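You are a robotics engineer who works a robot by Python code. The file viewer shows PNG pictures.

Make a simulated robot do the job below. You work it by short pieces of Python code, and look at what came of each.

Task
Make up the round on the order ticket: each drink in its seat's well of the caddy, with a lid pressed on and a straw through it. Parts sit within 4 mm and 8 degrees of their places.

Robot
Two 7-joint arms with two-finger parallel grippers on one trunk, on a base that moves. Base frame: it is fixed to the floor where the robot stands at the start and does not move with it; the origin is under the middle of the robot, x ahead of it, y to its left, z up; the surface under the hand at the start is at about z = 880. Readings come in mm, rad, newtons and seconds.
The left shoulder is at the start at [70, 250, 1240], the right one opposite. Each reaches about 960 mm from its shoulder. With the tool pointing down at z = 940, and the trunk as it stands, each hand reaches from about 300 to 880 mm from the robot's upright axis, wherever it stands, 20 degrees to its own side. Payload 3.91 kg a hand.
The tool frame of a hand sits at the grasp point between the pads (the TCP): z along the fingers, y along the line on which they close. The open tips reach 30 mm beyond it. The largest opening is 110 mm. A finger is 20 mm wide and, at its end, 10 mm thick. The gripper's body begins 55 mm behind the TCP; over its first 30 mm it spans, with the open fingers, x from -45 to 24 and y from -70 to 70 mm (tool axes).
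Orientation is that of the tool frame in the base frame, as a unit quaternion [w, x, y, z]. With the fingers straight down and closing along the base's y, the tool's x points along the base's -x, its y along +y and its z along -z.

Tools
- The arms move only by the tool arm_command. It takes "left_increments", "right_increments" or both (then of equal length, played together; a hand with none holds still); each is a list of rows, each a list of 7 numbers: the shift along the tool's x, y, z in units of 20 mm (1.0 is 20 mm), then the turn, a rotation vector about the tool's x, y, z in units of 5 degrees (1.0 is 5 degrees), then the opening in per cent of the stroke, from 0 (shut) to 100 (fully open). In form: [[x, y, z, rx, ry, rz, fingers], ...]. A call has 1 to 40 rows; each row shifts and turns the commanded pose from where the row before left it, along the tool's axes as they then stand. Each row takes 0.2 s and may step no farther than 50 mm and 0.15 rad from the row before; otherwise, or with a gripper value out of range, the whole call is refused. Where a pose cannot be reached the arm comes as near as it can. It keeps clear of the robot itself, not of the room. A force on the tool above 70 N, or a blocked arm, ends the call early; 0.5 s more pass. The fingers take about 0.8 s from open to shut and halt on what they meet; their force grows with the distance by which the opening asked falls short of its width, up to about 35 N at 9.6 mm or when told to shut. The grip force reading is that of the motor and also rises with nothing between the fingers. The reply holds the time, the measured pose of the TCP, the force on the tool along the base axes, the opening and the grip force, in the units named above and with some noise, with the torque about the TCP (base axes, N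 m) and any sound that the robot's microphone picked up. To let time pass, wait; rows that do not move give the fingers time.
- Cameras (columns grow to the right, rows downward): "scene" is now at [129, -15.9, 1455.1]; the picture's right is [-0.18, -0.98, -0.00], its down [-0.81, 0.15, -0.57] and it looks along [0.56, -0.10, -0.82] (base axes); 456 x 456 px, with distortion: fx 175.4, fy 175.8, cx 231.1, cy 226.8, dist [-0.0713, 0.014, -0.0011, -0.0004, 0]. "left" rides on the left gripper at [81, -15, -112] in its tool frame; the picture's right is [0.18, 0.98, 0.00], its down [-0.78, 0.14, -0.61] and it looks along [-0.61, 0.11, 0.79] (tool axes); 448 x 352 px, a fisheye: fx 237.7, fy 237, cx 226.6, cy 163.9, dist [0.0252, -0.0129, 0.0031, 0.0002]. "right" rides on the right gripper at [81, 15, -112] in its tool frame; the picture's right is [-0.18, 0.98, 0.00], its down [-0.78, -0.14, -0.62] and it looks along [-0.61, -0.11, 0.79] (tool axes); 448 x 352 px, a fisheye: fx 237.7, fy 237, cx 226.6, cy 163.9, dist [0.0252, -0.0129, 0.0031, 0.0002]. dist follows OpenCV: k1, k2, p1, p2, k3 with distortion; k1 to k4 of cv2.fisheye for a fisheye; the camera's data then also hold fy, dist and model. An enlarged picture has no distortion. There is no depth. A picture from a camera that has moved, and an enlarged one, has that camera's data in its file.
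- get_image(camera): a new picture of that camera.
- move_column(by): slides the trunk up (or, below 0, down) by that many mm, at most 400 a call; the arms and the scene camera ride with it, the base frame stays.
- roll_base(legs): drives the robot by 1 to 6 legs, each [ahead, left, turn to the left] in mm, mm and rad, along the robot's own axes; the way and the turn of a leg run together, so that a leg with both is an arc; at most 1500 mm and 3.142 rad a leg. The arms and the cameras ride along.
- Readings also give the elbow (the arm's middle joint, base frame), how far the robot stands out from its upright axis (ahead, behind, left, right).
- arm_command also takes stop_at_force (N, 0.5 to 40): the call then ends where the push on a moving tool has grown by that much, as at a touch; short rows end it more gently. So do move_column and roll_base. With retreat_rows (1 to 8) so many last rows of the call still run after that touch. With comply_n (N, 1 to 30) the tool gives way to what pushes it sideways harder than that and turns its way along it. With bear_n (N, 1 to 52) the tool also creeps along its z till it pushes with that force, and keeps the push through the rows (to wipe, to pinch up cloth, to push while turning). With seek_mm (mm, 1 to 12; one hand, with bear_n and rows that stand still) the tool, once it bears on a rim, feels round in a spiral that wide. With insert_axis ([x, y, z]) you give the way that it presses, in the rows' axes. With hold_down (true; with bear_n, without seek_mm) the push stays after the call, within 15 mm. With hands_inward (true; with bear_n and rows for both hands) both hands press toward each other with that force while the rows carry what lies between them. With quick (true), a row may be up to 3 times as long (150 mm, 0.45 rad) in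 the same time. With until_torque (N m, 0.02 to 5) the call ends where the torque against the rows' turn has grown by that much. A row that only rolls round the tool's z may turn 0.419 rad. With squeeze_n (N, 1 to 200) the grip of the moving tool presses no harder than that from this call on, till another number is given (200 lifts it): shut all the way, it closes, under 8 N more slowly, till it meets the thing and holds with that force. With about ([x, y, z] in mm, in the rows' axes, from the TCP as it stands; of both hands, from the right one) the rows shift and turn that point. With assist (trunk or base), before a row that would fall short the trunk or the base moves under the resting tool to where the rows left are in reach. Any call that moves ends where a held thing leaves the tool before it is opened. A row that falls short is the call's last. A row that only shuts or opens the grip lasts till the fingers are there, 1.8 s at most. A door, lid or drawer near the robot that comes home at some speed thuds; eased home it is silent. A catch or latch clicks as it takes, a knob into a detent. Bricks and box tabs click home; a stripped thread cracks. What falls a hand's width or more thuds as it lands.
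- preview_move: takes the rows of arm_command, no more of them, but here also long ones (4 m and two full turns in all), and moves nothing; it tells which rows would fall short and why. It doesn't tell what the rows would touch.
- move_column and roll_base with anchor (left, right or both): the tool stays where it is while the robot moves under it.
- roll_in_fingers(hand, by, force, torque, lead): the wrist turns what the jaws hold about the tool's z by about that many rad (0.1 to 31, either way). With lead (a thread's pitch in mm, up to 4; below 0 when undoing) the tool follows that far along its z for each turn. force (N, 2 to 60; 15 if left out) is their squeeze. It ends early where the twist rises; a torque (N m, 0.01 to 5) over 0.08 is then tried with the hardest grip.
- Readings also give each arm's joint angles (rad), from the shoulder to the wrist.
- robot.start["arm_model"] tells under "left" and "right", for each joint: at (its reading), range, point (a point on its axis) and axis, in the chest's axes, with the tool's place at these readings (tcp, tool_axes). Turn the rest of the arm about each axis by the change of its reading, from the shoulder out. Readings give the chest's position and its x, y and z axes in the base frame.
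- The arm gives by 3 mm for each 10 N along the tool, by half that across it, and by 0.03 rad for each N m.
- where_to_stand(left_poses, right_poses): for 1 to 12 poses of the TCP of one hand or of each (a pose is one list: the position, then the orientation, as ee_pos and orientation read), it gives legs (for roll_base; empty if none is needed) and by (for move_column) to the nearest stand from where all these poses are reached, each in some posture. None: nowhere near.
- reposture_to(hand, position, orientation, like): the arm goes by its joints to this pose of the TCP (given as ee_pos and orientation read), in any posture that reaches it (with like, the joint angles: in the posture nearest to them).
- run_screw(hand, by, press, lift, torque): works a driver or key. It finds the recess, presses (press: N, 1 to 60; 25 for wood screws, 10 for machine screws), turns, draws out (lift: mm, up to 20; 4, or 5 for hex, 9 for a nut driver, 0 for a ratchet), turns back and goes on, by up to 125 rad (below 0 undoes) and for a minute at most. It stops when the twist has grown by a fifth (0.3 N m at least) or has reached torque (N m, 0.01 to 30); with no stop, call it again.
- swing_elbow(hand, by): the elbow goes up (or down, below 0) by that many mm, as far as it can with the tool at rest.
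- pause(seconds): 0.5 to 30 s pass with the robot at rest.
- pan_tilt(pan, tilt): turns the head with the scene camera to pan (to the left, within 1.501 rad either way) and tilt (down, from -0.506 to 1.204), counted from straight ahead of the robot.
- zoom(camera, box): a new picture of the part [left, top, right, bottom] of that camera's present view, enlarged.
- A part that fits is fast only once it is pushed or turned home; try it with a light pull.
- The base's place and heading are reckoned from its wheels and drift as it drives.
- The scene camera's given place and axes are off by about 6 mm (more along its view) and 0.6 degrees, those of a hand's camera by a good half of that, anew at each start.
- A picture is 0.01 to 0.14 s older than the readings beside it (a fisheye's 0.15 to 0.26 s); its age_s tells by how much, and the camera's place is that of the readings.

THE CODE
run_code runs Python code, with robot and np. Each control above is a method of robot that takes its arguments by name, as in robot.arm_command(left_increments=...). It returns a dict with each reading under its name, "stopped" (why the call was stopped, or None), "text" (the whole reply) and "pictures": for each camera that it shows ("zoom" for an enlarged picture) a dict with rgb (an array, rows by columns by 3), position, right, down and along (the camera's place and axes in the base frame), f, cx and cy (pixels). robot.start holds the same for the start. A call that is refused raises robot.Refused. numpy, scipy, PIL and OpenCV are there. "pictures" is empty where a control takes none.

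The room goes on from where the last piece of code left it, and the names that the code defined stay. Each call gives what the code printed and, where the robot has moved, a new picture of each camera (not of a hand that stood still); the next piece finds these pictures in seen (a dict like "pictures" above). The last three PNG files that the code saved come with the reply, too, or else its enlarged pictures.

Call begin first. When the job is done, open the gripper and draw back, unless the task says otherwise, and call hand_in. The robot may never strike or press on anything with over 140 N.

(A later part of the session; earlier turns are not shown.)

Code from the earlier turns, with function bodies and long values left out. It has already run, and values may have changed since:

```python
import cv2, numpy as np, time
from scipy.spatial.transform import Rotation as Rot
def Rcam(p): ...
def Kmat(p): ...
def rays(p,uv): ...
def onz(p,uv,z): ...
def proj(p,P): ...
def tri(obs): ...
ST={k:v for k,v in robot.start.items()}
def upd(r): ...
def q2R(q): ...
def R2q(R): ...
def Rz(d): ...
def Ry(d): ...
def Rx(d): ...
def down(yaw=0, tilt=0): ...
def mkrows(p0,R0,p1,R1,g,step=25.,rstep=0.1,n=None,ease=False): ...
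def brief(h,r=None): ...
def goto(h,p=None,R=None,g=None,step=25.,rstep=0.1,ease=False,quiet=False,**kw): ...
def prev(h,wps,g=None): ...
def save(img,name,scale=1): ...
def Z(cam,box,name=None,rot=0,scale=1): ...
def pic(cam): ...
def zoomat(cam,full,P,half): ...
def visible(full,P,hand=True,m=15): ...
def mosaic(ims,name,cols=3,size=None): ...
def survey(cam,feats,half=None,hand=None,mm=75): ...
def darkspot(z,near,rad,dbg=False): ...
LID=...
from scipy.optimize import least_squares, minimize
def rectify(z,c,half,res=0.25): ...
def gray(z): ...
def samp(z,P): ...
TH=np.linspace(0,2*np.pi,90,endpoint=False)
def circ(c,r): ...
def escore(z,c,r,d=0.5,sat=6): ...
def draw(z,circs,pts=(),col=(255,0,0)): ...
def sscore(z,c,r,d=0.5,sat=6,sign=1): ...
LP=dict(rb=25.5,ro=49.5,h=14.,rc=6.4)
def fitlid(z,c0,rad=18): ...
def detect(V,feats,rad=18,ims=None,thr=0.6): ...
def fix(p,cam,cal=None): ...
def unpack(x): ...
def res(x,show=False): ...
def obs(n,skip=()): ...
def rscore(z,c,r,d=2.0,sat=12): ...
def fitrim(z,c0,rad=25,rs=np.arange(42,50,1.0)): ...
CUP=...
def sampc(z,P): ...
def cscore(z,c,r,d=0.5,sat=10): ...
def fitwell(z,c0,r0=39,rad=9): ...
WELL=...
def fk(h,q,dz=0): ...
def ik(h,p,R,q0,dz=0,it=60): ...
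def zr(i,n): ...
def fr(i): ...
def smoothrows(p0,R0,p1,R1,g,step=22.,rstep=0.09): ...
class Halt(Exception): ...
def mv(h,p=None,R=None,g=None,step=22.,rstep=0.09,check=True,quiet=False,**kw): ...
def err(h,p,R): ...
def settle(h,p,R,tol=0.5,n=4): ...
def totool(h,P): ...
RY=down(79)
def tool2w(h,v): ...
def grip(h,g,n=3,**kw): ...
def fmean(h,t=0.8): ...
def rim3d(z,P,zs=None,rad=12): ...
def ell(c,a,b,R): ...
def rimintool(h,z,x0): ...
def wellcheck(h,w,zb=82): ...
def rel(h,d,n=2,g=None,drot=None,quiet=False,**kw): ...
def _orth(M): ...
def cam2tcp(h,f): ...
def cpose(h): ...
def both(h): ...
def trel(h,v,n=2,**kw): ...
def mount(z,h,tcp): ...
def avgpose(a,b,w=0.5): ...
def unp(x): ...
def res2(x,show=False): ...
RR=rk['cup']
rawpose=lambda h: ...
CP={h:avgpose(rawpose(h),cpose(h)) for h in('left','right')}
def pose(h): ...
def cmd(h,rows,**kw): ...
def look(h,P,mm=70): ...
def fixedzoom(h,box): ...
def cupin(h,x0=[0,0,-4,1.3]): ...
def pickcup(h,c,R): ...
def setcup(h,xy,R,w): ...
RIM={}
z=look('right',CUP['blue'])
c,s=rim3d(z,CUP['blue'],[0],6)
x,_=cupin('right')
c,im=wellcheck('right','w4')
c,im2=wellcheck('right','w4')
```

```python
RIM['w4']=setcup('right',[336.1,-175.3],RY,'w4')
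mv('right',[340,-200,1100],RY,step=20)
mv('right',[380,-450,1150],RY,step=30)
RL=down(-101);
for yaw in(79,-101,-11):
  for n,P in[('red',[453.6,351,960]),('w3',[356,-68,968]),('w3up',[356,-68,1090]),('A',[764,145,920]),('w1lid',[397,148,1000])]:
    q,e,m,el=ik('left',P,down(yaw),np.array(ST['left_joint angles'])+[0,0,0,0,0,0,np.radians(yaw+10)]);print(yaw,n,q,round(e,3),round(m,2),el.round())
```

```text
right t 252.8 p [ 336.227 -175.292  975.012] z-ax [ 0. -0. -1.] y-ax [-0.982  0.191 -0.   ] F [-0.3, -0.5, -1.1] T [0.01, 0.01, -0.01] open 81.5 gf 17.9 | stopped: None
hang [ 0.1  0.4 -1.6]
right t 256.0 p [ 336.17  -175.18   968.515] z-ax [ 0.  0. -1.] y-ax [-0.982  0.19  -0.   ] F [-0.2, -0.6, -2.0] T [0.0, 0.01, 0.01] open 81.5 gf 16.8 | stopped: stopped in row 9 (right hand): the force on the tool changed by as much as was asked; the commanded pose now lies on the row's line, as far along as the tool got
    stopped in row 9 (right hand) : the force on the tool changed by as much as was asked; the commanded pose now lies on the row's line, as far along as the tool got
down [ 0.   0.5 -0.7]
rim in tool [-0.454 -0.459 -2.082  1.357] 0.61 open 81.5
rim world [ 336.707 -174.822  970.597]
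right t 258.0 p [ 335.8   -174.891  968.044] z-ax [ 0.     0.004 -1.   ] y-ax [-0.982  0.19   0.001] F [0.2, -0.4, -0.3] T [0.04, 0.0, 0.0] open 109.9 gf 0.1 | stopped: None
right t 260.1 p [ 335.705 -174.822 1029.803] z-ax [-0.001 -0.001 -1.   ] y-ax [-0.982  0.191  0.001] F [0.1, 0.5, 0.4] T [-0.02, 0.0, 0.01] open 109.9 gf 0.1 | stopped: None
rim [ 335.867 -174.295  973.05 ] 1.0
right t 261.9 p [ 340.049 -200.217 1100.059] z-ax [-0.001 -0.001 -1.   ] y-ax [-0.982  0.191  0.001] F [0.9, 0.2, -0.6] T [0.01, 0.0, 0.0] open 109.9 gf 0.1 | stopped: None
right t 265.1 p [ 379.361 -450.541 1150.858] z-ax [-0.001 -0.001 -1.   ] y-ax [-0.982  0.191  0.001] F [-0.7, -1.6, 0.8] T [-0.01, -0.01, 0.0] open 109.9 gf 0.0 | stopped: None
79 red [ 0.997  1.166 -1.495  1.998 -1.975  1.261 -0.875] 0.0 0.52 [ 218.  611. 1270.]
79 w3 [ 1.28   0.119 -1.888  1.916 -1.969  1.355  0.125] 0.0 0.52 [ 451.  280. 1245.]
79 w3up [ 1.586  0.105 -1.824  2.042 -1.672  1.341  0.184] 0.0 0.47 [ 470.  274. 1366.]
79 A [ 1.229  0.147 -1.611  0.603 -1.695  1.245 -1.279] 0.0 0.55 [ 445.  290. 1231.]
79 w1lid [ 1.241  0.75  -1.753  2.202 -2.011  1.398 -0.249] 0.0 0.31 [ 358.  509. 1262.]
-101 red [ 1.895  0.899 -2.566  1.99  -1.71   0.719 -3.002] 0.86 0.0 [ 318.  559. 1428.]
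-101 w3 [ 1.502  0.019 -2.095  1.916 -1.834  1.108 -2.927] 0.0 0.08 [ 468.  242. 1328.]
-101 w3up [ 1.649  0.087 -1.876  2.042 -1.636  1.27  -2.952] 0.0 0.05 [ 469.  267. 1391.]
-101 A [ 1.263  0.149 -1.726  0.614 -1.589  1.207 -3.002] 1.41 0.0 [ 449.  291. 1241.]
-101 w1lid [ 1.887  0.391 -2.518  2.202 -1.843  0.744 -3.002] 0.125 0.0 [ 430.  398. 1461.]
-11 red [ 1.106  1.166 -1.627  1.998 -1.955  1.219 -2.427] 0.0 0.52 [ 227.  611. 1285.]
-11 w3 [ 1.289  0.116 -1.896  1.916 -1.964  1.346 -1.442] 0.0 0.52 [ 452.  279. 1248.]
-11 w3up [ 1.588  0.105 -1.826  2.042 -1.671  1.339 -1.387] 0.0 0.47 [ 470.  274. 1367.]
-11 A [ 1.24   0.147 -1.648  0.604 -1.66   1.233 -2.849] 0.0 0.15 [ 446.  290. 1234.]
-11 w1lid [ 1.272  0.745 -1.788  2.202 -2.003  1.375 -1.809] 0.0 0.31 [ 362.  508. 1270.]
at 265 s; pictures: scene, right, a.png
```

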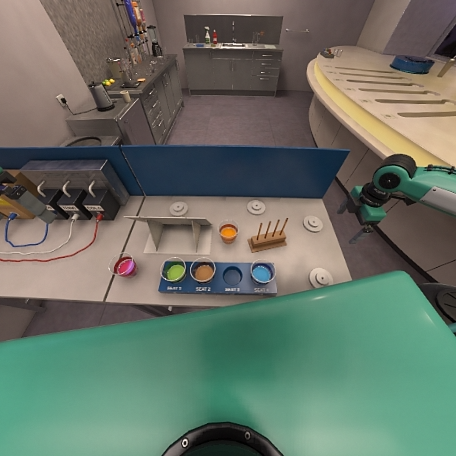

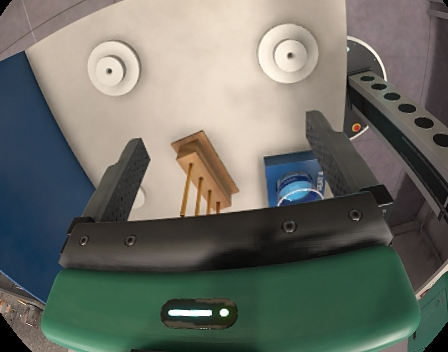

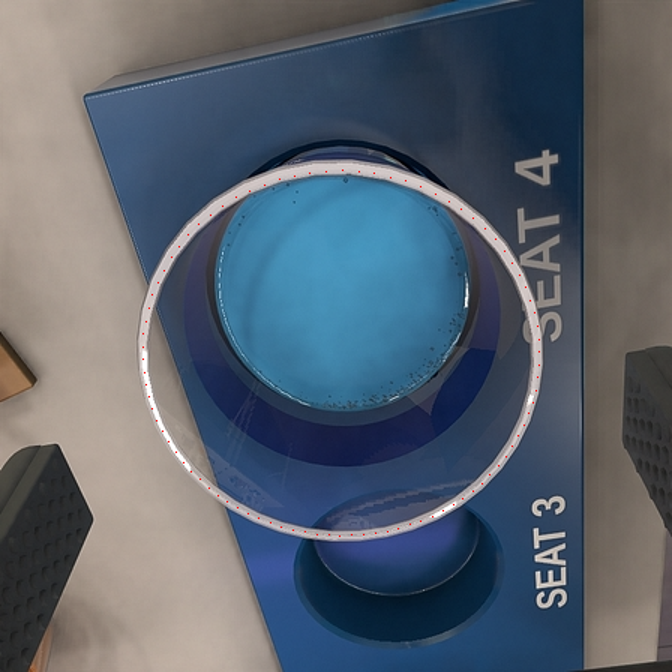

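```python
CP['left']=avgpose(rawpose('left'),cpose('left'))
mv('left',[430,360,1220],RY,step=30,rstep=0.12)
mv('left',[453.6,351,1150],RY,step=25)
mv('left',[453.6,351,1025],RY,stop_at_force=8)
z=look('left',CUP['red']);c,s=rim3d(z,CUP['red'],[0],6);print(c,s,totool('left',c))
save(draw(z,[(c,RR)]),'a.png',1);print(ST['left_joint angles'],ST['left_elbow'])
```

```text
left t 268.6 p [ 429.674  360.178 1220.714] z-ax [ 0.001 -0.001 -1.   ] y-ax [-0.981  0.192 -0.001] F [-0.5, 0.2, -0.4] T [0.0, -0.01, 0.04] open 110.0 gf 0.0 | stopped: None
left t 270.4 p [ 453.491  350.893 1150.041] z-ax [ 0.001  0.    -1.   ] y-ax [-0.981  0.192 -0.001] F [0.0, 0.5, 0.4] T [0.0, 0.01, 0.0] open 110.0 gf 0.1 | stopped: None
left t 275.8 p [ 453.834  351.042 1024.676] z-ax [ 0. -0. -1.] y-ax [-0.981  0.192 -0.   ] F [-0.5, 0.8, 0.2] T [0.04, 0.03, 0.03] open 110.0 gf 0.1 | stopped: None
[453.111 351.201 962.296] 0.99998134 [-0.017  0.754 62.38 ]
[1.538, 1.201, -1.972, 2.089, -1.81, 1.203, -0.831] [231.1, 614.9, 1351.3]
at 276 s; pictures: scene, left, a.png
```

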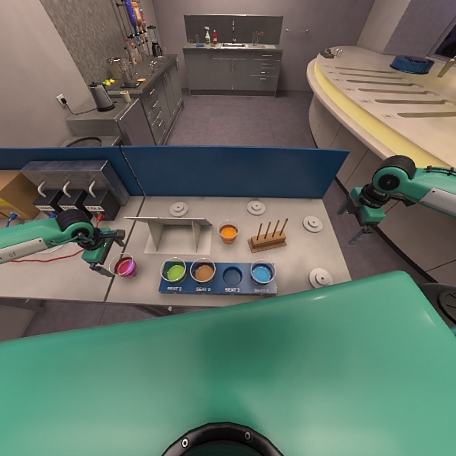

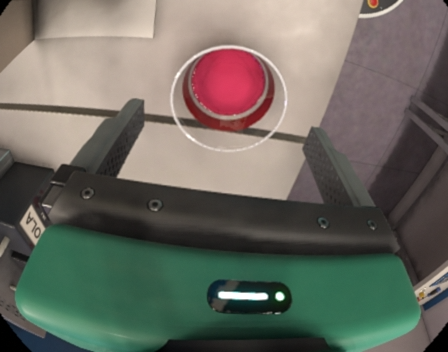

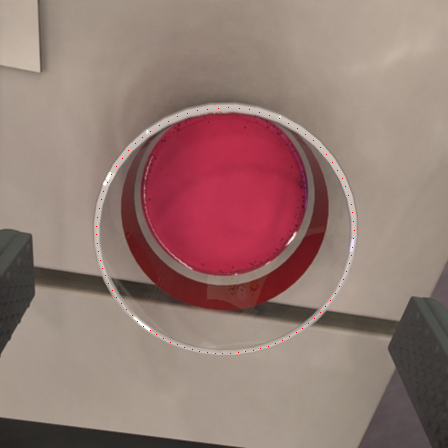

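```python
x=pickcup('left',c,RY)
```

```text
left t 278.8 p [452.938 351.305 960.095] z-ax [-0. -0. -1.] y-ax [-0.982  0.189  0.   ] F [-0.2, -0.6, -0.4] T [0.01, -0.01, 0.01] open 110.0 gf 0.1 | stopped: None
empty [-0.3 -0.1 -0.2]
left t 282.1 p [452.859 351.364 960.254] z-ax [-0.001  0.    -1.   ] y-ax [-0.982  0.188  0.001] F [0.4, -0.5, 2.3] T [-0.03, -0.02, -0.01] open 83.8 gf 18.6 | stopped: None
rim in tool [-1.384  0.189 -2.438  1.741] 0.64 open 83.6
left t 284.3 p [453.17  351.313 969.992] z-ax [-0.001  0.    -1.   ] y-ax [-0.982  0.19   0.001] F [-0.4, 0.5, -0.3] T [-0.02, 0.02, 0.02] open 83.6 gf 17.5 | stopped: None
held [ 0.   0.1 -1.1]
rim in tool [-1.566  0.169 -2.588  1.842] 0.62 open 83.6
left t 287.8 p [452.964 351.221 990.13 ] z-ax [-0.  0. -1.] y-ax [-0.982  0.191  0.   ] F [-0.1, 0.3, -1.4] T [-0.02, -0.01, 0.01] open 83.6 gf 17.8 | stopped: None
rim in tool [-1.608  0.153 -2.559  1.824] 0.61 open 83.6
at 289 s; pictures: scene, left, a.png
```

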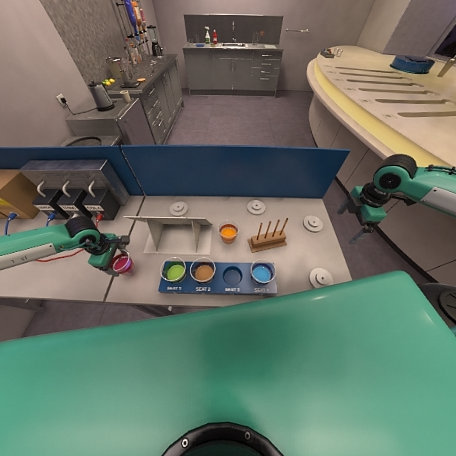

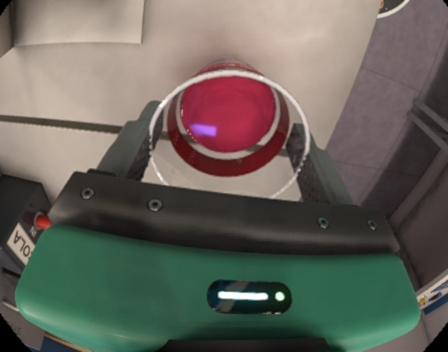

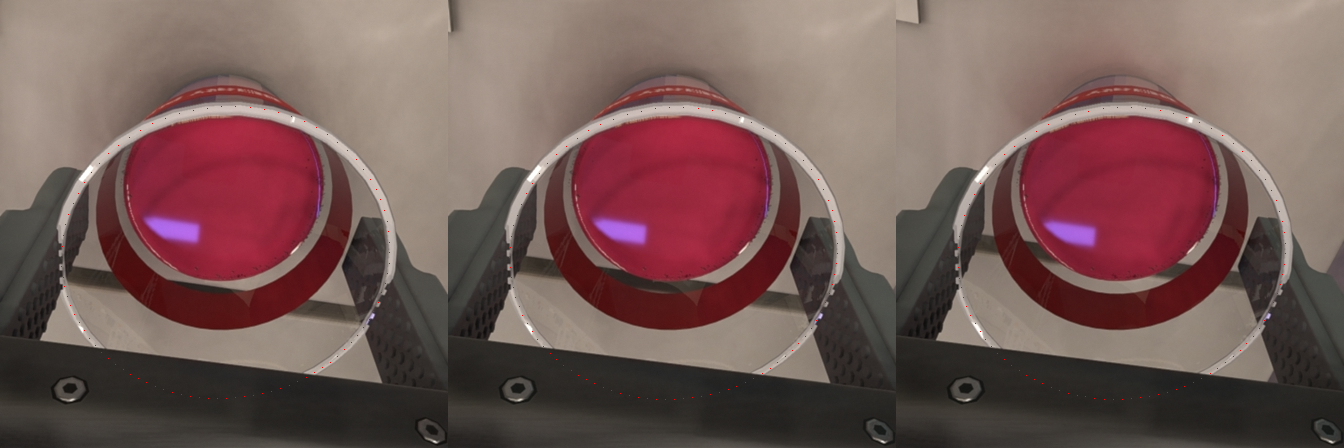

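```python
mv('left',[425,345,1085],RY,step=12)
x,_=cupin('left')
if x[2]>2: raise Halt('slip')
mv('left',[356.4,-67.7,1085],RY,step=18)
x,_=cupin('left')
mv('left',[356.4,-67.7,1030],RY,step=10,stop_at_force=4)
c,im=wellcheck('left','w3')
mv('left',np.r_[c[:2],1003],RY,step=8)
c,im2=wellcheck('left','w3');mosaic([im,im2],'a.png',2,700);print(ST['left_joint angles'],ST['left_elbow'])
```

```text
left t 292.0 p [ 424.499  344.787 1084.638] z-ax [-0.001  0.    -1.   ] y-ax [-0.982  0.19   0.001] F [0.1, -0.4, -1.5] T [0.01, 0.01, 0.0] open 83.6 gf 17.6 | stopped: None
rim in tool [-1.87   0.125 -2.356  1.772] 0.61 open 83.6
left t 298.5 p [ 356.734  -67.335 1085.227] z-ax [-0.     0.001 -1.   ] y-ax [-0.982  0.191  0.001] F [-0.3, 0.1, -0.4] T [0.03, 0.02, 0.01] open 83.6 gf 18.0 | stopped: None
rim in tool [-1.408  0.219 -1.21   1.098] 0.68 open 83.6
left t 301.2 p [ 356.631  -67.498 1029.722] z-ax [-0.     0.001 -1.   ] y-ax [-0.982  0.191  0.   ] F [0.2, 0.4, -1.3] T [0.01, 0.01, 0.04] open 83.6 gf 17.9 | stopped: None
well [355.521 -68.644 913.514] 38.87943301641876 0.4111029803752899 cup bottom (assumed) [356.612 -67.444 947.722]
left t 303.0 p [ 355.586  -68.48  1002.784] z-ax [-0.  0. -1.] y-ax [-0.982  0.191  0.   ] F [-0.5, 0.2, -1.5] T [-0.01, -0.03, -0.04] open 83.6 gf 18.1 | stopped: None
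well [356.613 -68.117 913.514] 38.801365862994956 0.38971197605133057 cup bottom (assumed) [355.565 -68.463 920.784]
[1.408, 0.105, -1.911, 1.979, -1.871, 1.318, 0.18] [460.9, 273.2, 1293.6]
at 303 s; pictures: scene, left, a.png
```

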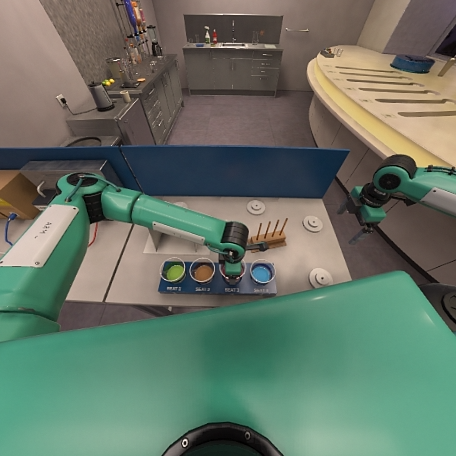

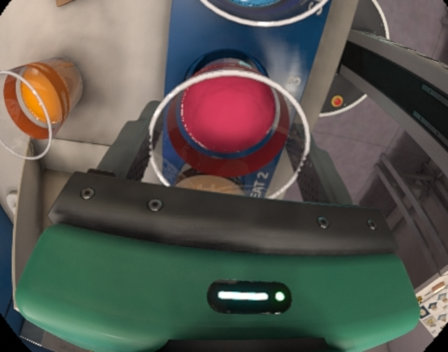

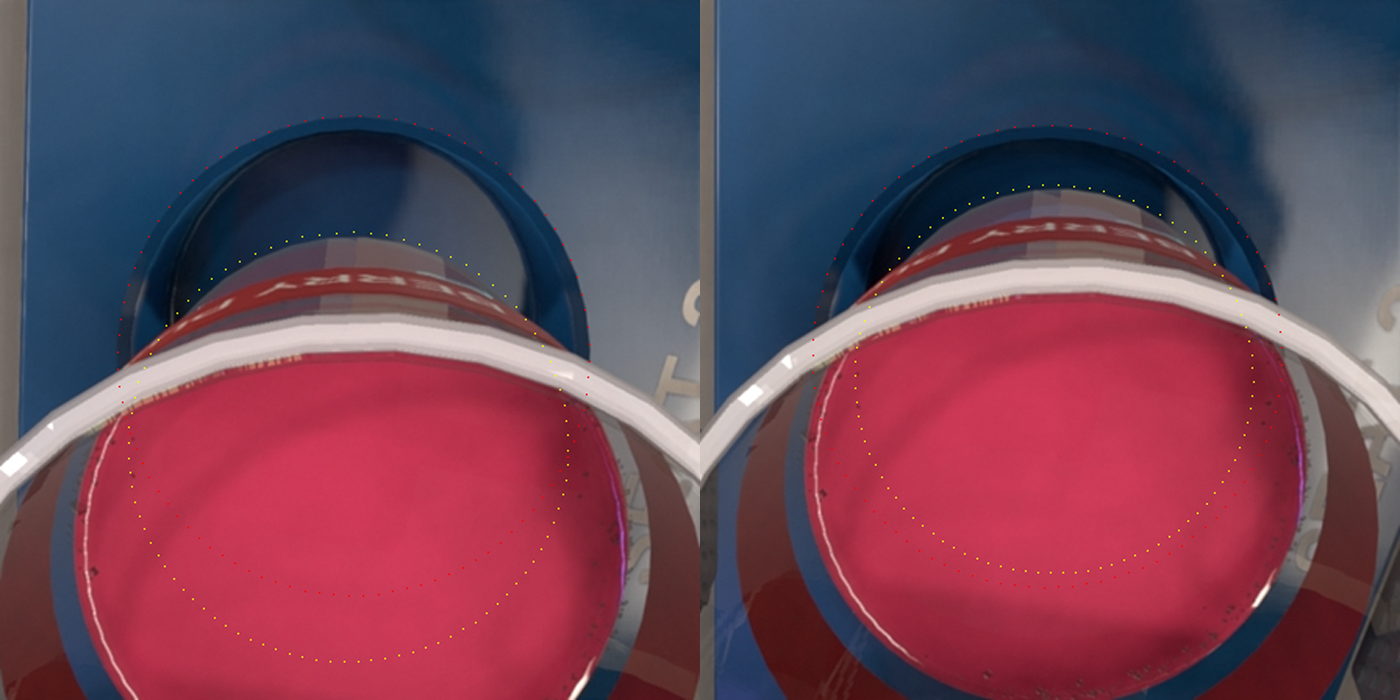

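```python
RIM['w3']=setcup('left',[356.3,-68.3],RY,'w3')
mv('left',[360,-50,1120],RY,step=20)
mv('left',[420,200,1220],down(50),step=30)
zs=look('scene',[365,-10,940],260);save(zs['rgb'],'b.png',2)
```

```text
left t 305.3 p [356.474 -68.25  974.637] z-ax [-0.  0. -1.] y-ax [-0.982  0.191  0.   ] F [-0.2, 0.0, -1.2] T [0.0, 0.0, 0.03] open 83.6 gf 18.0 | stopped: None
hang [ 0.2 -0.1 -0.3]
left t 308.6 p [356.703 -68.587 968.292] z-ax [-0.003  0.002 -1.   ] y-ax [-0.982  0.19   0.003] F [-0.9, 1.2, -1.1] T [0.04, 0.01, 0.01] open 83.6 gf 17.6 | stopped: stopped in row 9 (left hand): the force on the tool changed by as much as was asked; the commanded pose now lies on the row's line, as far along as the tool got
    stopped in row 9 (left hand) : the force on the tool changed by as much as was asked; the commanded pose now lies on the row's line, as far along as the tool got
down [-0.1 -0.2 -0.7]
rim in tool [-1.654  0.093 -2.539  1.868] 0.7 open 83.6
rim world [356.933 -66.95  970.834]
left t 310.6 p [356.84  -68.259 968.413] z-ax [-0.002  0.003 -1.   ] y-ax [-0.982  0.19   0.003] F [0.2, 0.2, -0.9] T [-0.01, -0.01, -0.04] open 109.6 gf 0.1 | stopped: None
left t 312.7 p [ 356.392  -68.172 1030.055] z-ax [ 0.002  0.    -1.   ] y-ax [-0.982  0.191 -0.002] F [-0.3, -0.1, 0.5] T [-0.03, -0.03, -0.02] open 109.6 gf 0.1 | stopped: None
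rim [357.31  -67.549 972.564] 0.99999934
left t 314.6 p [ 359.663  -50.308 1120.403] z-ax [ 0.003  0.001 -1.   ] y-ax [-0.982  0.191 -0.002] F [-0.3, -0.6, -0.6] T [-0.02, 0.01, 0.01] open 109.6 gf 0.0 | stopped: None
left t 317.6 p [ 419.85   200.694 1219.063] z-ax [ 0.001 -0.001 -1.   ] y-ax [-0.765  0.644 -0.001] F [1.2, 0.0, 0.4] T [-0.02, 0.01, 0.02] open 109.6 gf 0.1 | stopped: None
at 318 s; pictures: scene, left, a.png, b.png
```

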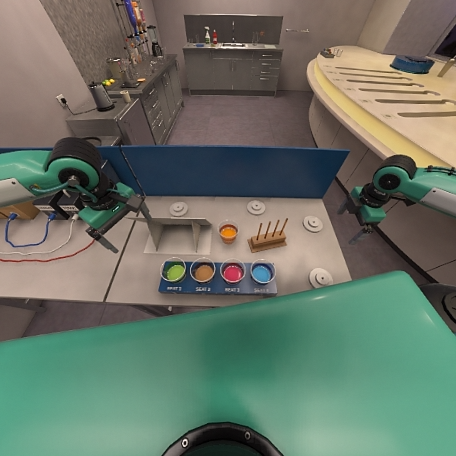

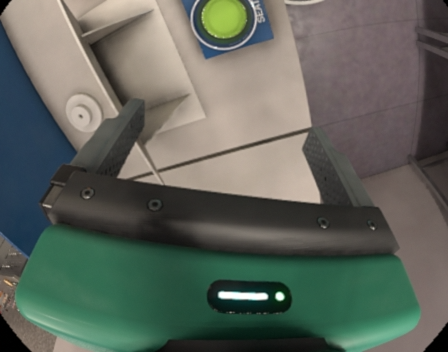

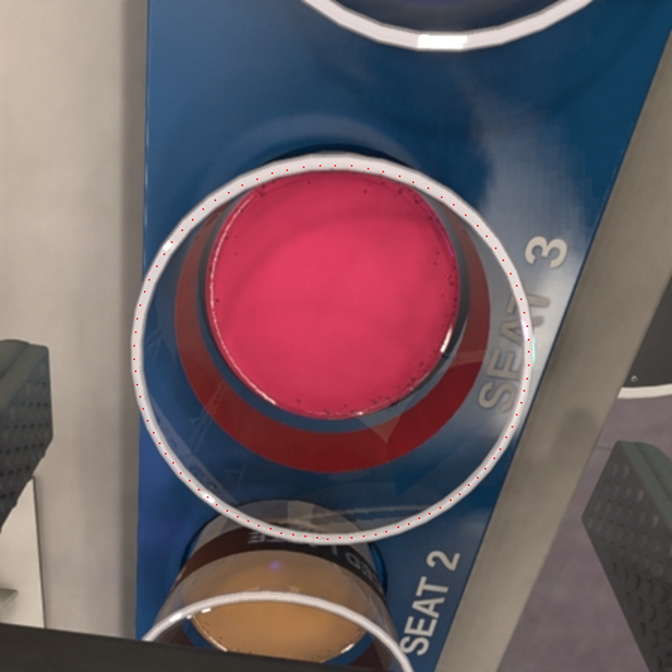

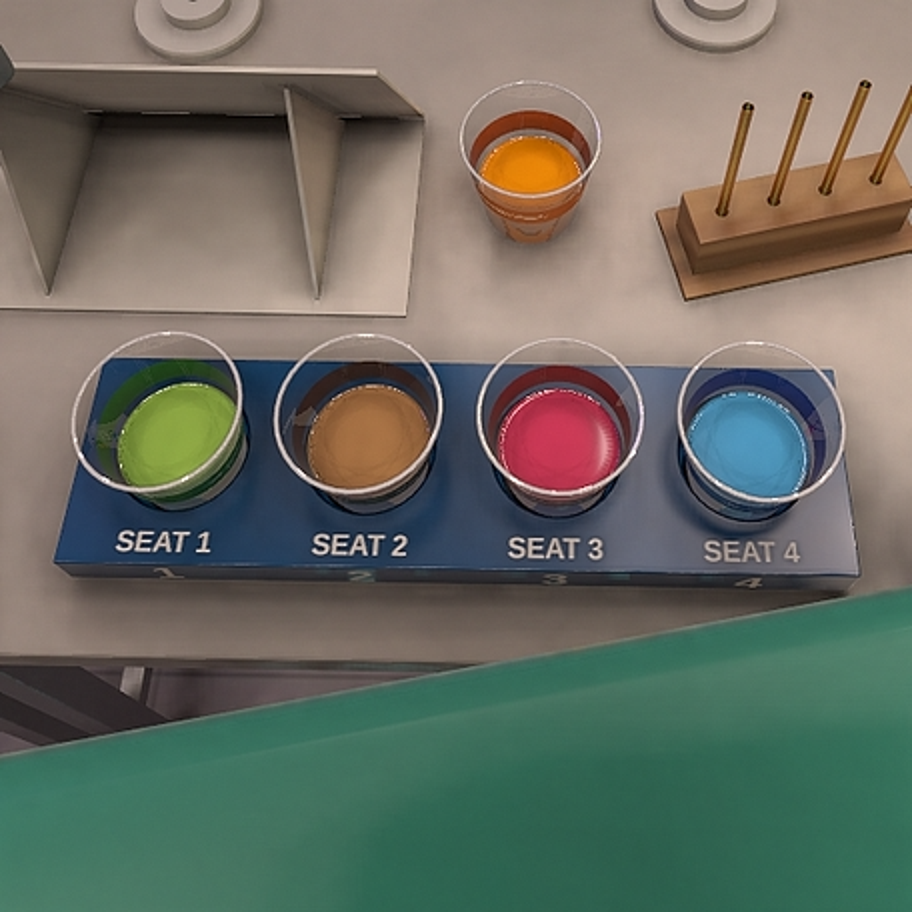

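```python
def g_(mm): return float(mm/110*100)
mv('right',[500,-500,1100],RY,step=30)
mv('right',[554.7,-512.8,985],RY,g=g_(72),step=25)
def lid3d(z,P,rad=6):
    c,rb,s=fitlid(z,P,rad);o=z['position']
    return o+(c-o)*LP['rb']/rb,s
z=look('right',LID['C'],62);c,s=lid3d(z,LID['C']);print(c,s,totool('right',c))
best=max((sscore(z,c-[0,0,h],r,d=0.4,sat=20),h,r) for h in np.arange(10,19,0.25) for r in np.arange(46,52,0.2));print(best)
zs=look('scene',LID['C'],62)
cs,_,_=fitlid(zs,LID['C'],8)
print(cs,max((sscore(zs,cs-[0,0,h],r,d=0.4,sat=20),h,r) for h in np.arange(10,19,0.25) for r in np.arange(46,52,0.2)))
mosaic([draw(z,[(c,25),(c-[0,0,best[1]],best[2])]),draw(zs,[(cs,25),(cs-[0,0,best[1]],best[2]),(cs-[0,0,best[1]+9],best[2])])],'a.png',2,760)
```

```text
right t 319.6 p [ 499.777 -500.435 1100.124] z-ax [ 0.  0. -1.] y-ax [-0.982  0.191 -0.   ] F [0.5, -0.3, 0.5] T [-0.02, 0.02, 0.0] open 109.9 gf 0.0 | stopped: None
right t 322.5 p [ 554.42  -513.047  984.98 ] z-ax [-0.001  0.    -1.   ] y-ax [-0.982  0.191  0.001] F [-0.2, 0.8, -0.2] T [0.01, -0.03, 0.05] open 71.8 gf 0.0 | stopped: None
[ 555.002 -511.754  902.678] 0.99804544 [-1.38  -0.371 82.302]
(np.float32(0.8604851), np.float64(12.0), np.float64(48.00000000000003))
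[ 555.331 -514.626  902.6  ] (np.float32(0.69511986), np.float64(12.0), np.float64(48.20000000000003))
at 322 s; pictures: scene, right, a.png
```

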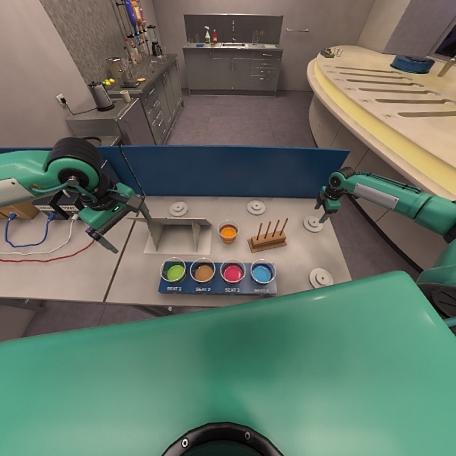

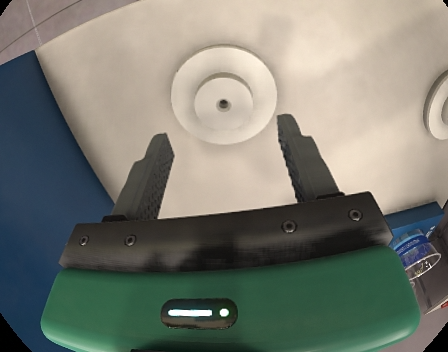

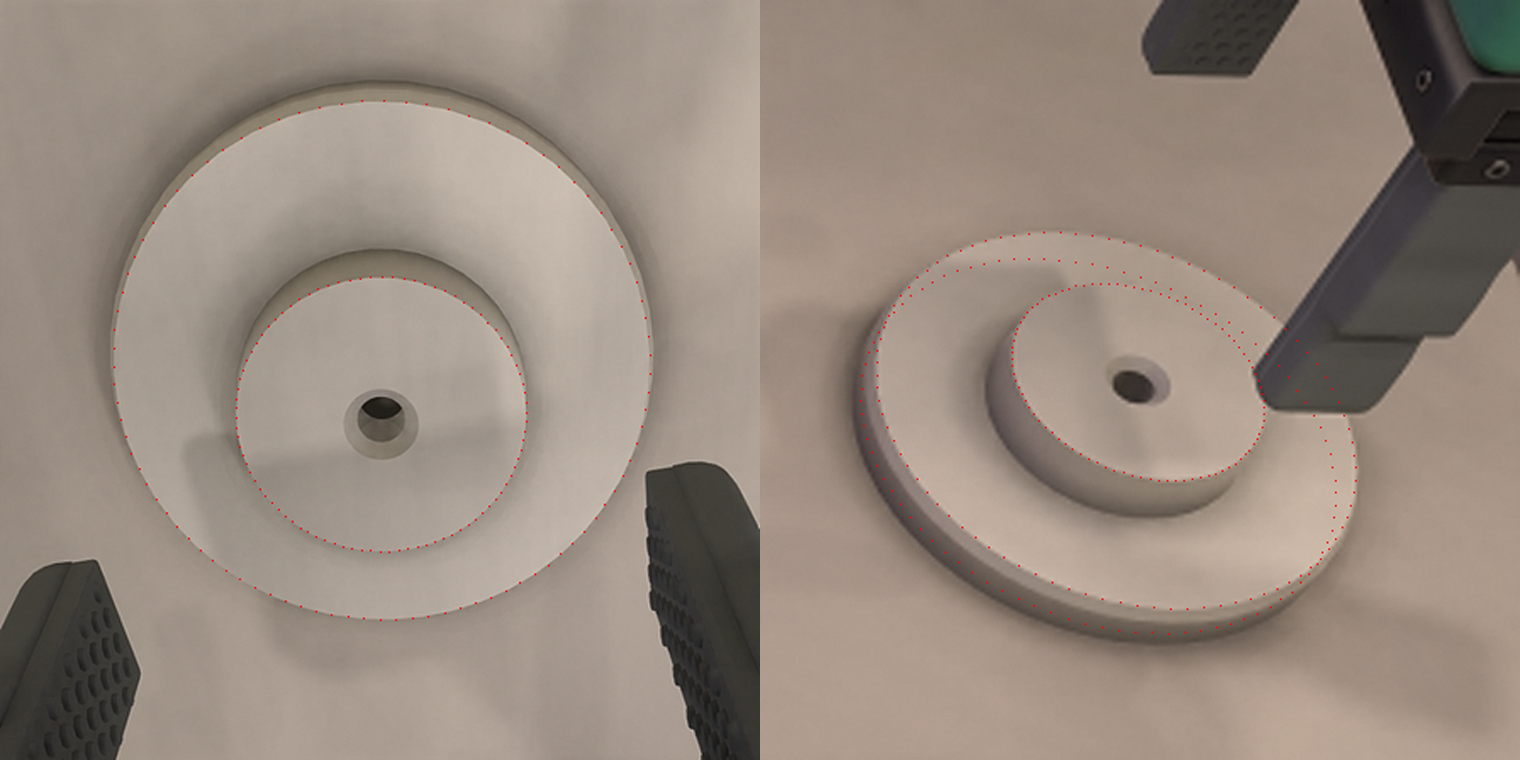

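```python
def lidintool(h,zt=18.,show=None):
    P=tool2w(h,[0,0,zt]);z=look(h,P,60)
    p,R=pose(h)
    def cir(x,dz,r):
        Rl=R@Rot.from_rotvec([x[3],x[4],0]).as_matrix()
        return lambda d: ell(p+R@x[:3]+Rl[:,2]*dz,r+d,r+d,Rl)
    def sc(f,sign,sat=20):
        return np.nansum(np.tanh(sign*(samp(z,f(-0.35))-samp(z,f(0.35)))/sat))/len(TH)
    def f(x): 
        x=np.r_[x[:3],x[3:]/60]
        return -(sc(cir(x,0,LP['rb']),1)+sc(cir(x,12,48.),1)+0.4*sc(cir(x,0,6.4),-1))
    best=None
    for dx in(-1.5,0,1.5):
      for dz in(-1.5,0,1.5):
        x=np.array([dx,0,zt+dz,0,0.])
        o=minimize(f,x,method='Nelder-Mead',options=dict(initial_simplex=np.r_[[x],x+0.7*np.eye(5)],xatol=0.02,fatol=1e-4))
        if best is None or o.fun<best.fun:best=o
    x=np.r_[best.x[:3],best.x[3:]/60];im=z['rgb'].copy()
    for ff in(cir(x,0,LP['rb']),cir(x,12,48.),cir(x,0,6.4)):
        for u,v in proj(z,ff(0)):
            if 0<=u<im.shape[1]-1 and 0<=v<im.shape[0]-1: im[int(round(v)),int(round(u))]=(255,0,0)
    print('lid top in tool',x[:3],'tilt deg',np.degrees(x[3:]),'score',round(-best.fun,2),'open',ST[h+'_opening'])
    return x,im
def picklid(h,c,R):
    mv(h,np.r_[c[:2],945],R,g=g_(64),step=12)
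    z=look(h,c,62);c,s=lid3d(z,c,4);print('lid',c,s,totool(h,c))
    if s<0.6: raise Halt('lid not seen')
    r=mv(h,np.r_[c[:2],c[2]+22],R,step=5,stop_at_force=5)
    if r['stopped']: raise Halt('early touch')
    r=mv(h,np.r_[c[:2],c[2]+14],R,step=1,stop_at_force=3)
    print(fmean(h,0.6))
    x,ia=lidintool(h)
    return x,ia
x,ia=picklid('right',c,RY);save(ia,'a.png',2)
```

```text
right t 324.7 p [ 554.874 -511.564  945.239] z-ax [ 0.001 -0.    -1.   ] y-ax [-0.982  0.191 -0.001] F [-0.1, 0.2, -0.8] T [0.0, 0.03, 0.0] open 63.6 gf 0.1 | stopped: None
lid [ 554.964 -511.683  902.642] 0.8002111 [ 0.105 -0.056 42.597]
right t 326.6 p [ 555.165 -511.491  924.667] z-ax [ 0.001  0.    -1.   ] y-ax [-0.982  0.191 -0.001] F [0.6, -0.1, 0.1] T [0.0, -0.01, 0.04] open 63.6 gf 0.0 | stopped: None
right t 329.0 p [ 554.642 -511.859  921.602] z-ax [ 0.002  0.    -1.   ] y-ax [-0.981  0.192 -0.001] F [0.4, -0.3, 0.0] T [0.0, 0.03, -0.01] open 63.6 gf 0.0 | stopped: stopped in row 10 (right hand): the force on the tool changed by as much as was asked; the commanded pose now lies on the row's line, as far along as the tool got
    stopped in row 10 (right hand) : the force on the tool changed by as much as was asked; the commanded pose now lies on the row's line, as far along as the tool got
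(array([0.3, 0.1, 0.2]), array([ 0.04,  0.04, -0.01]))
lid top in tool [ 0.219  0.761 18.345] tilt deg [-0.182  0.393] score 1.16 open 63.6
at 330 s; pictures: scene, right, a.png
```

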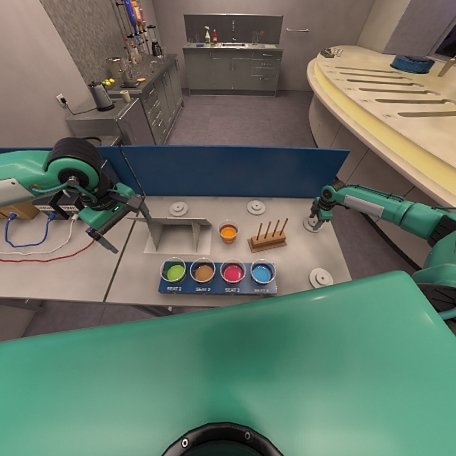

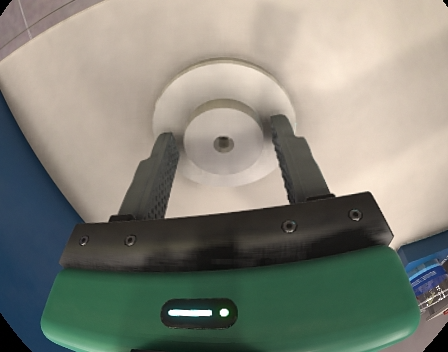

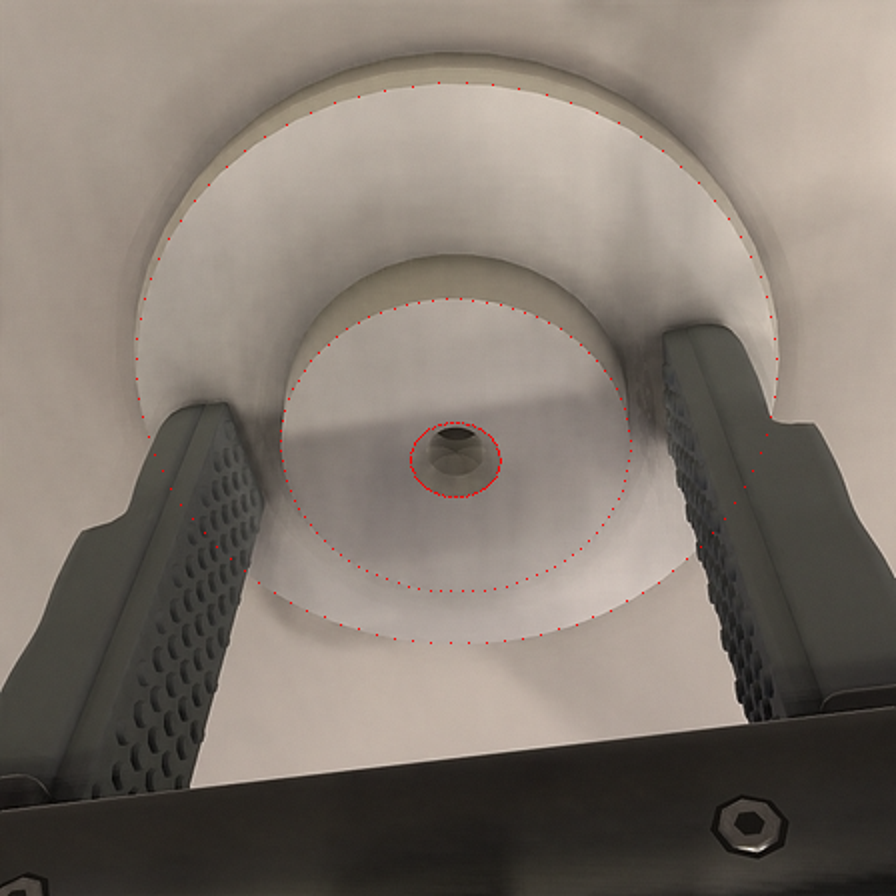

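```python
def griplid(h,R):
    grip(h,0,n=2,squeeze_n=22);print(fmean(h,0.6))
    p=pose(h)[0]
    mv(h,p+[0,0,12],R,step=4)
    x,ia=lidintool(h)
    mv(h,p+[0,0,50],R,step=12)
    x,ib=lidintool(h)
    mosaic([ia,ib],'a.png',2,600);return x
xl=griplid('right',RY)
```

```text
right t 330.8 p [ 554.817 -511.768  921.563] z-ax [-0.     0.001 -1.   ] y-ax [-0.981  0.192  0.   ] F [-0.1, -0.2, 0.8] T [-0.06, -0.04, -0.03] open 48.6 gf 20.0 | stopped: None
(array([-0.7,  0.3,  1.1]), array([-0.02, -0.02,  0.01]))
right t 332.8 p [ 555.112 -511.57   933.772] z-ax [-0.001  0.001 -1.   ] y-ax [-0.982  0.191  0.001] F [-0.4, -0.1, 0.2] T [-0.02, 0.02, 0.0] open 48.6 gf 19.4 | stopped: None
lid top in tool [ 0.475 -0.062 18.474] tilt deg [-0.102  0.5  ] score 1.08 open 48.6
right t 334.5 p [ 554.894 -511.743  971.367] z-ax [-0.001  0.001 -1.   ] y-ax [-0.982  0.191  0.001] F [-0.7, -1.2, -1.0] T [0.01, 0.01, -0.01] open 48.6 gf 20.1 | stopped: None
lid top in tool [ 0.302 -0.113 18.85 ] tilt deg [ 1.121 -0.279] score 0.99 open 48.6
at 335 s; pictures: scene, right, a.png
```

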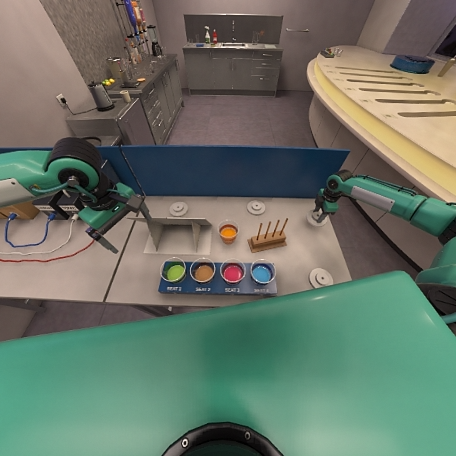

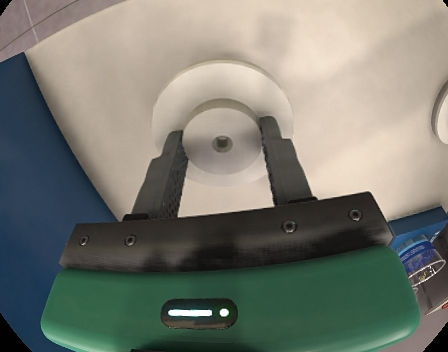

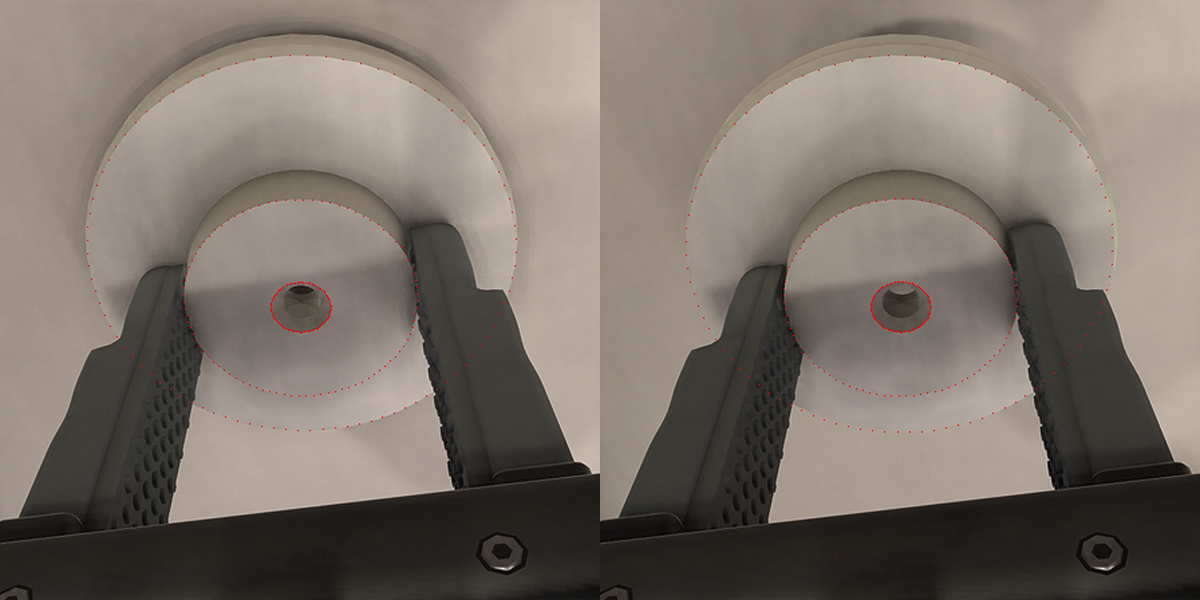

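```python
def rimarc(h,P,zr=972.6,xl=None,mm=62):
    P=np.r_[P[:2],zr];z=look(h,P,mm);p,R=pose(h)
    # which rim points are not hidden by the held lid
    def vis(c):
        pts=circ(c,RR);o=z['position'];ok=np.ones(len(pts),bool)
        if xl is not None:
            for dz,rr in((12,50.5),(22,52.)):
                lc=p+R@(xl[:3]+[0,0,dz]);t=(lc[2]-o[2])/(pts[:,2]-o[2]);q=o+(pts-o)*t[:,None]
                ok&=np.linalg.norm(q[:,:2]-lc[:2],axis=1)>rr
        return ok
    ok=vis(P)
    def f(x):
        c=np.r_[x,zr]
        m=0.4*samp(z,circ(c,RR))+0.3*(samp(z,circ(c,RR-.7))+samp(z,circ(c,RR+.7)));a=samp(z,circ(c,RR-2.2));b=samp(z,circ(c,RR+2.2))
        return -np.nanmean(np.tanh(np.minimum(m-a,m-b)/40)[ok])
    g=min((f(P[:2]+[a,b]),a,b) for a in np.arange(-4,4.1,1) for b in np.arange(-4,4.1,1))
    x=P[:2]+g[1:];o=minimize(f,x,method='Nelder-Mead',options=dict(initial_simplex=np.r_[[x],x+0.5*np.eye(2)],xatol=0.02,fatol=1e-4))
    c=np.r_[o.x,zr];print('rim',c,'score',round(-o.fun,2),'pts',ok.sum(),'in tool',totool(h,c))
    return c,draw(z,[(c,RR)])
mv('right',[540,-490,1060],RY,step=25)
mv('right',[400,-430,1100],RY,step=30)
mv('right',[360,-250,1120],RY,step=30)
mv('right',[377.5,40.5,1120],RY,step=30)
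c1,ia=rimarc('right',WELL['w2'],xl=xl)
mv('right',[377.5,40.5,1070],RY,step=15)
c2,ib=rimarc('right',c1,xl=xl)
xl2,ic=lidintool('right')
mosaic([ia,ib,ic],'a.png',3,520)
```

```text
right t 336.4 p [ 540.036 -489.992 1059.748] z-ax [-0.     0.001 -1.   ] y-ax [-0.982  0.19   0.001] F [0.2, -0.6, -0.8] T [0.02, 0.01, 0.0] open 48.6 gf 20.1 | stopped: None
right t 338.6 p [ 399.743 -430.191 1099.674] z-ax [ 0.     0.001 -1.   ] y-ax [-0.982  0.191 -0.   ] F [-0.3, 0.2, -0.6] T [0.0, 0.0, -0.01] open 48.6 gf 19.8 | stopped: None
right t 341.7 p [ 360.055 -250.167 1119.546] z-ax [ 0.     0.001 -1.   ] y-ax [-0.982  0.191 -0.   ] F [-0.6, 0.2, 0.3] T [0.0, -0.02, 0.02] open 48.6 gf 19.3 | stopped: None
right t 345.3 p [ 376.956   41.12  1118.856] z-ax [-0.001 -0.001 -1.   ] y-ax [-0.982  0.191  0.   ] F [-0.1, 0.2, 0.1] T [0.0, -0.01, 0.01] open 48.6 gf 19.5 | stopped: None
rim [377.08   39.409 972.6  ] score 0.99 pts 31 in tool [  1.499  -0.507 146.257]
right t 347.0 p [ 377.349   40.677 1069.373] z-ax [-0.    -0.001 -1.   ] y-ax [-0.982  0.191 -0.   ] F [0.6, -0.1, 0.1] T [-0.01, -0.01, 0.01] open 48.6 gf 19.8 | stopped: None
rim [377.238  40.643 972.6  ] score 0.99 pts 21 in tool [-0.023  0.116 96.773]
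lid top in tool [ 0.422 -0.049 18.632] tilt deg [0.227 0.399] score 1.29 open 48.6
at 347 s; pictures: scene, right, a.png
```

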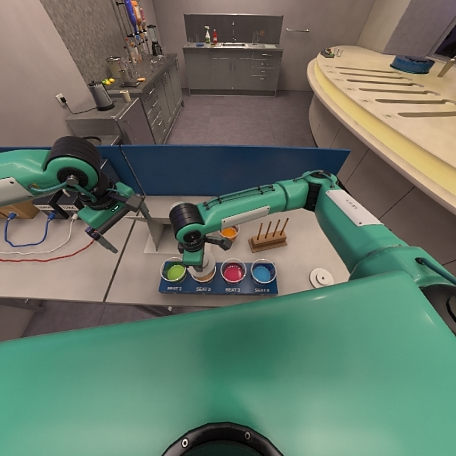

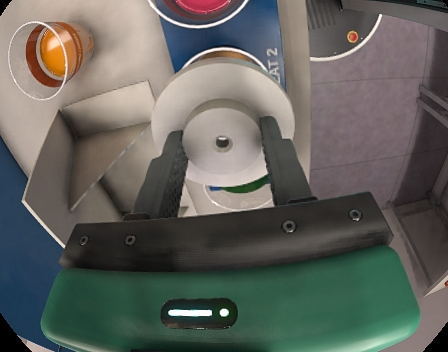

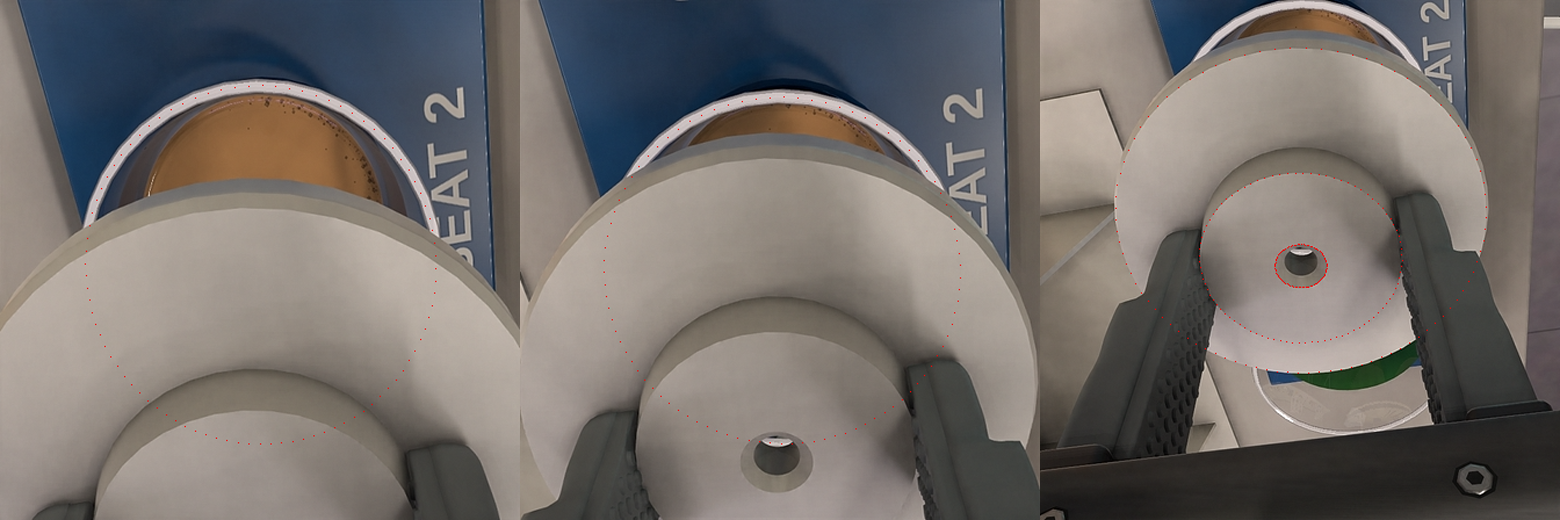

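```python
def lower_lid(h,c,xl,R):
    xy=c[:2]-(R@np.r_[xl[:2],0])[:2]
    r=mv(h,np.r_[xy,1020],R,step=8,stop_at_force=5)
    if r['stopped']: raise Halt('early')
    r=mv(h,np.r_[xy,1000],R,step=1,stop_at_force=4)
    print(fmean(h,0.8))
    return xy
xy=lower_lid('right',c2,xl2,RY)
x,ia=lidintool('right');zs=look('scene',np.r_[xy,975],75)
mosaic([ia,zs['rgb']],'a.png',2,700)
```

```text
right t 349.6 p [ 377.336   41.332 1020.032] z-ax [-0. -0. -1.] y-ax [-0.982  0.191 -0.   ] F [0.8, 0.1, 0.2] T [0.05, 0.01, 0.0] open 48.6 gf 19.9 | stopped: None
right t 353.2 p [ 377.811   41.156 1008.677] z-ax [-0.003 -0.003 -1.   ] y-ax [-0.982  0.19   0.003] F [0.0, -0.4, -0.7] T [0.06, 0.02, 0.01] open 48.6 gf 19.2 | stopped: stopped in row 16 (right hand): the force on the tool changed by as much as was asked; the commanded pose now lies on the row's line, as far along as the tool got
    heard : snap
    stopped in row 16 (right hand) : the force on the tool changed by as much as was asked; the commanded pose now lies on the row's line, as far along as the tool got
(array([-0.1, -0.2, -0.4]), array([-0.01,  0.03, -0.01]))
lid top in tool [ 0.551 -0.021 18.407] tilt deg [0.396 0.116] score 1.31 open 48.5
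at 354 s; pictures: scene, right, a.png
```

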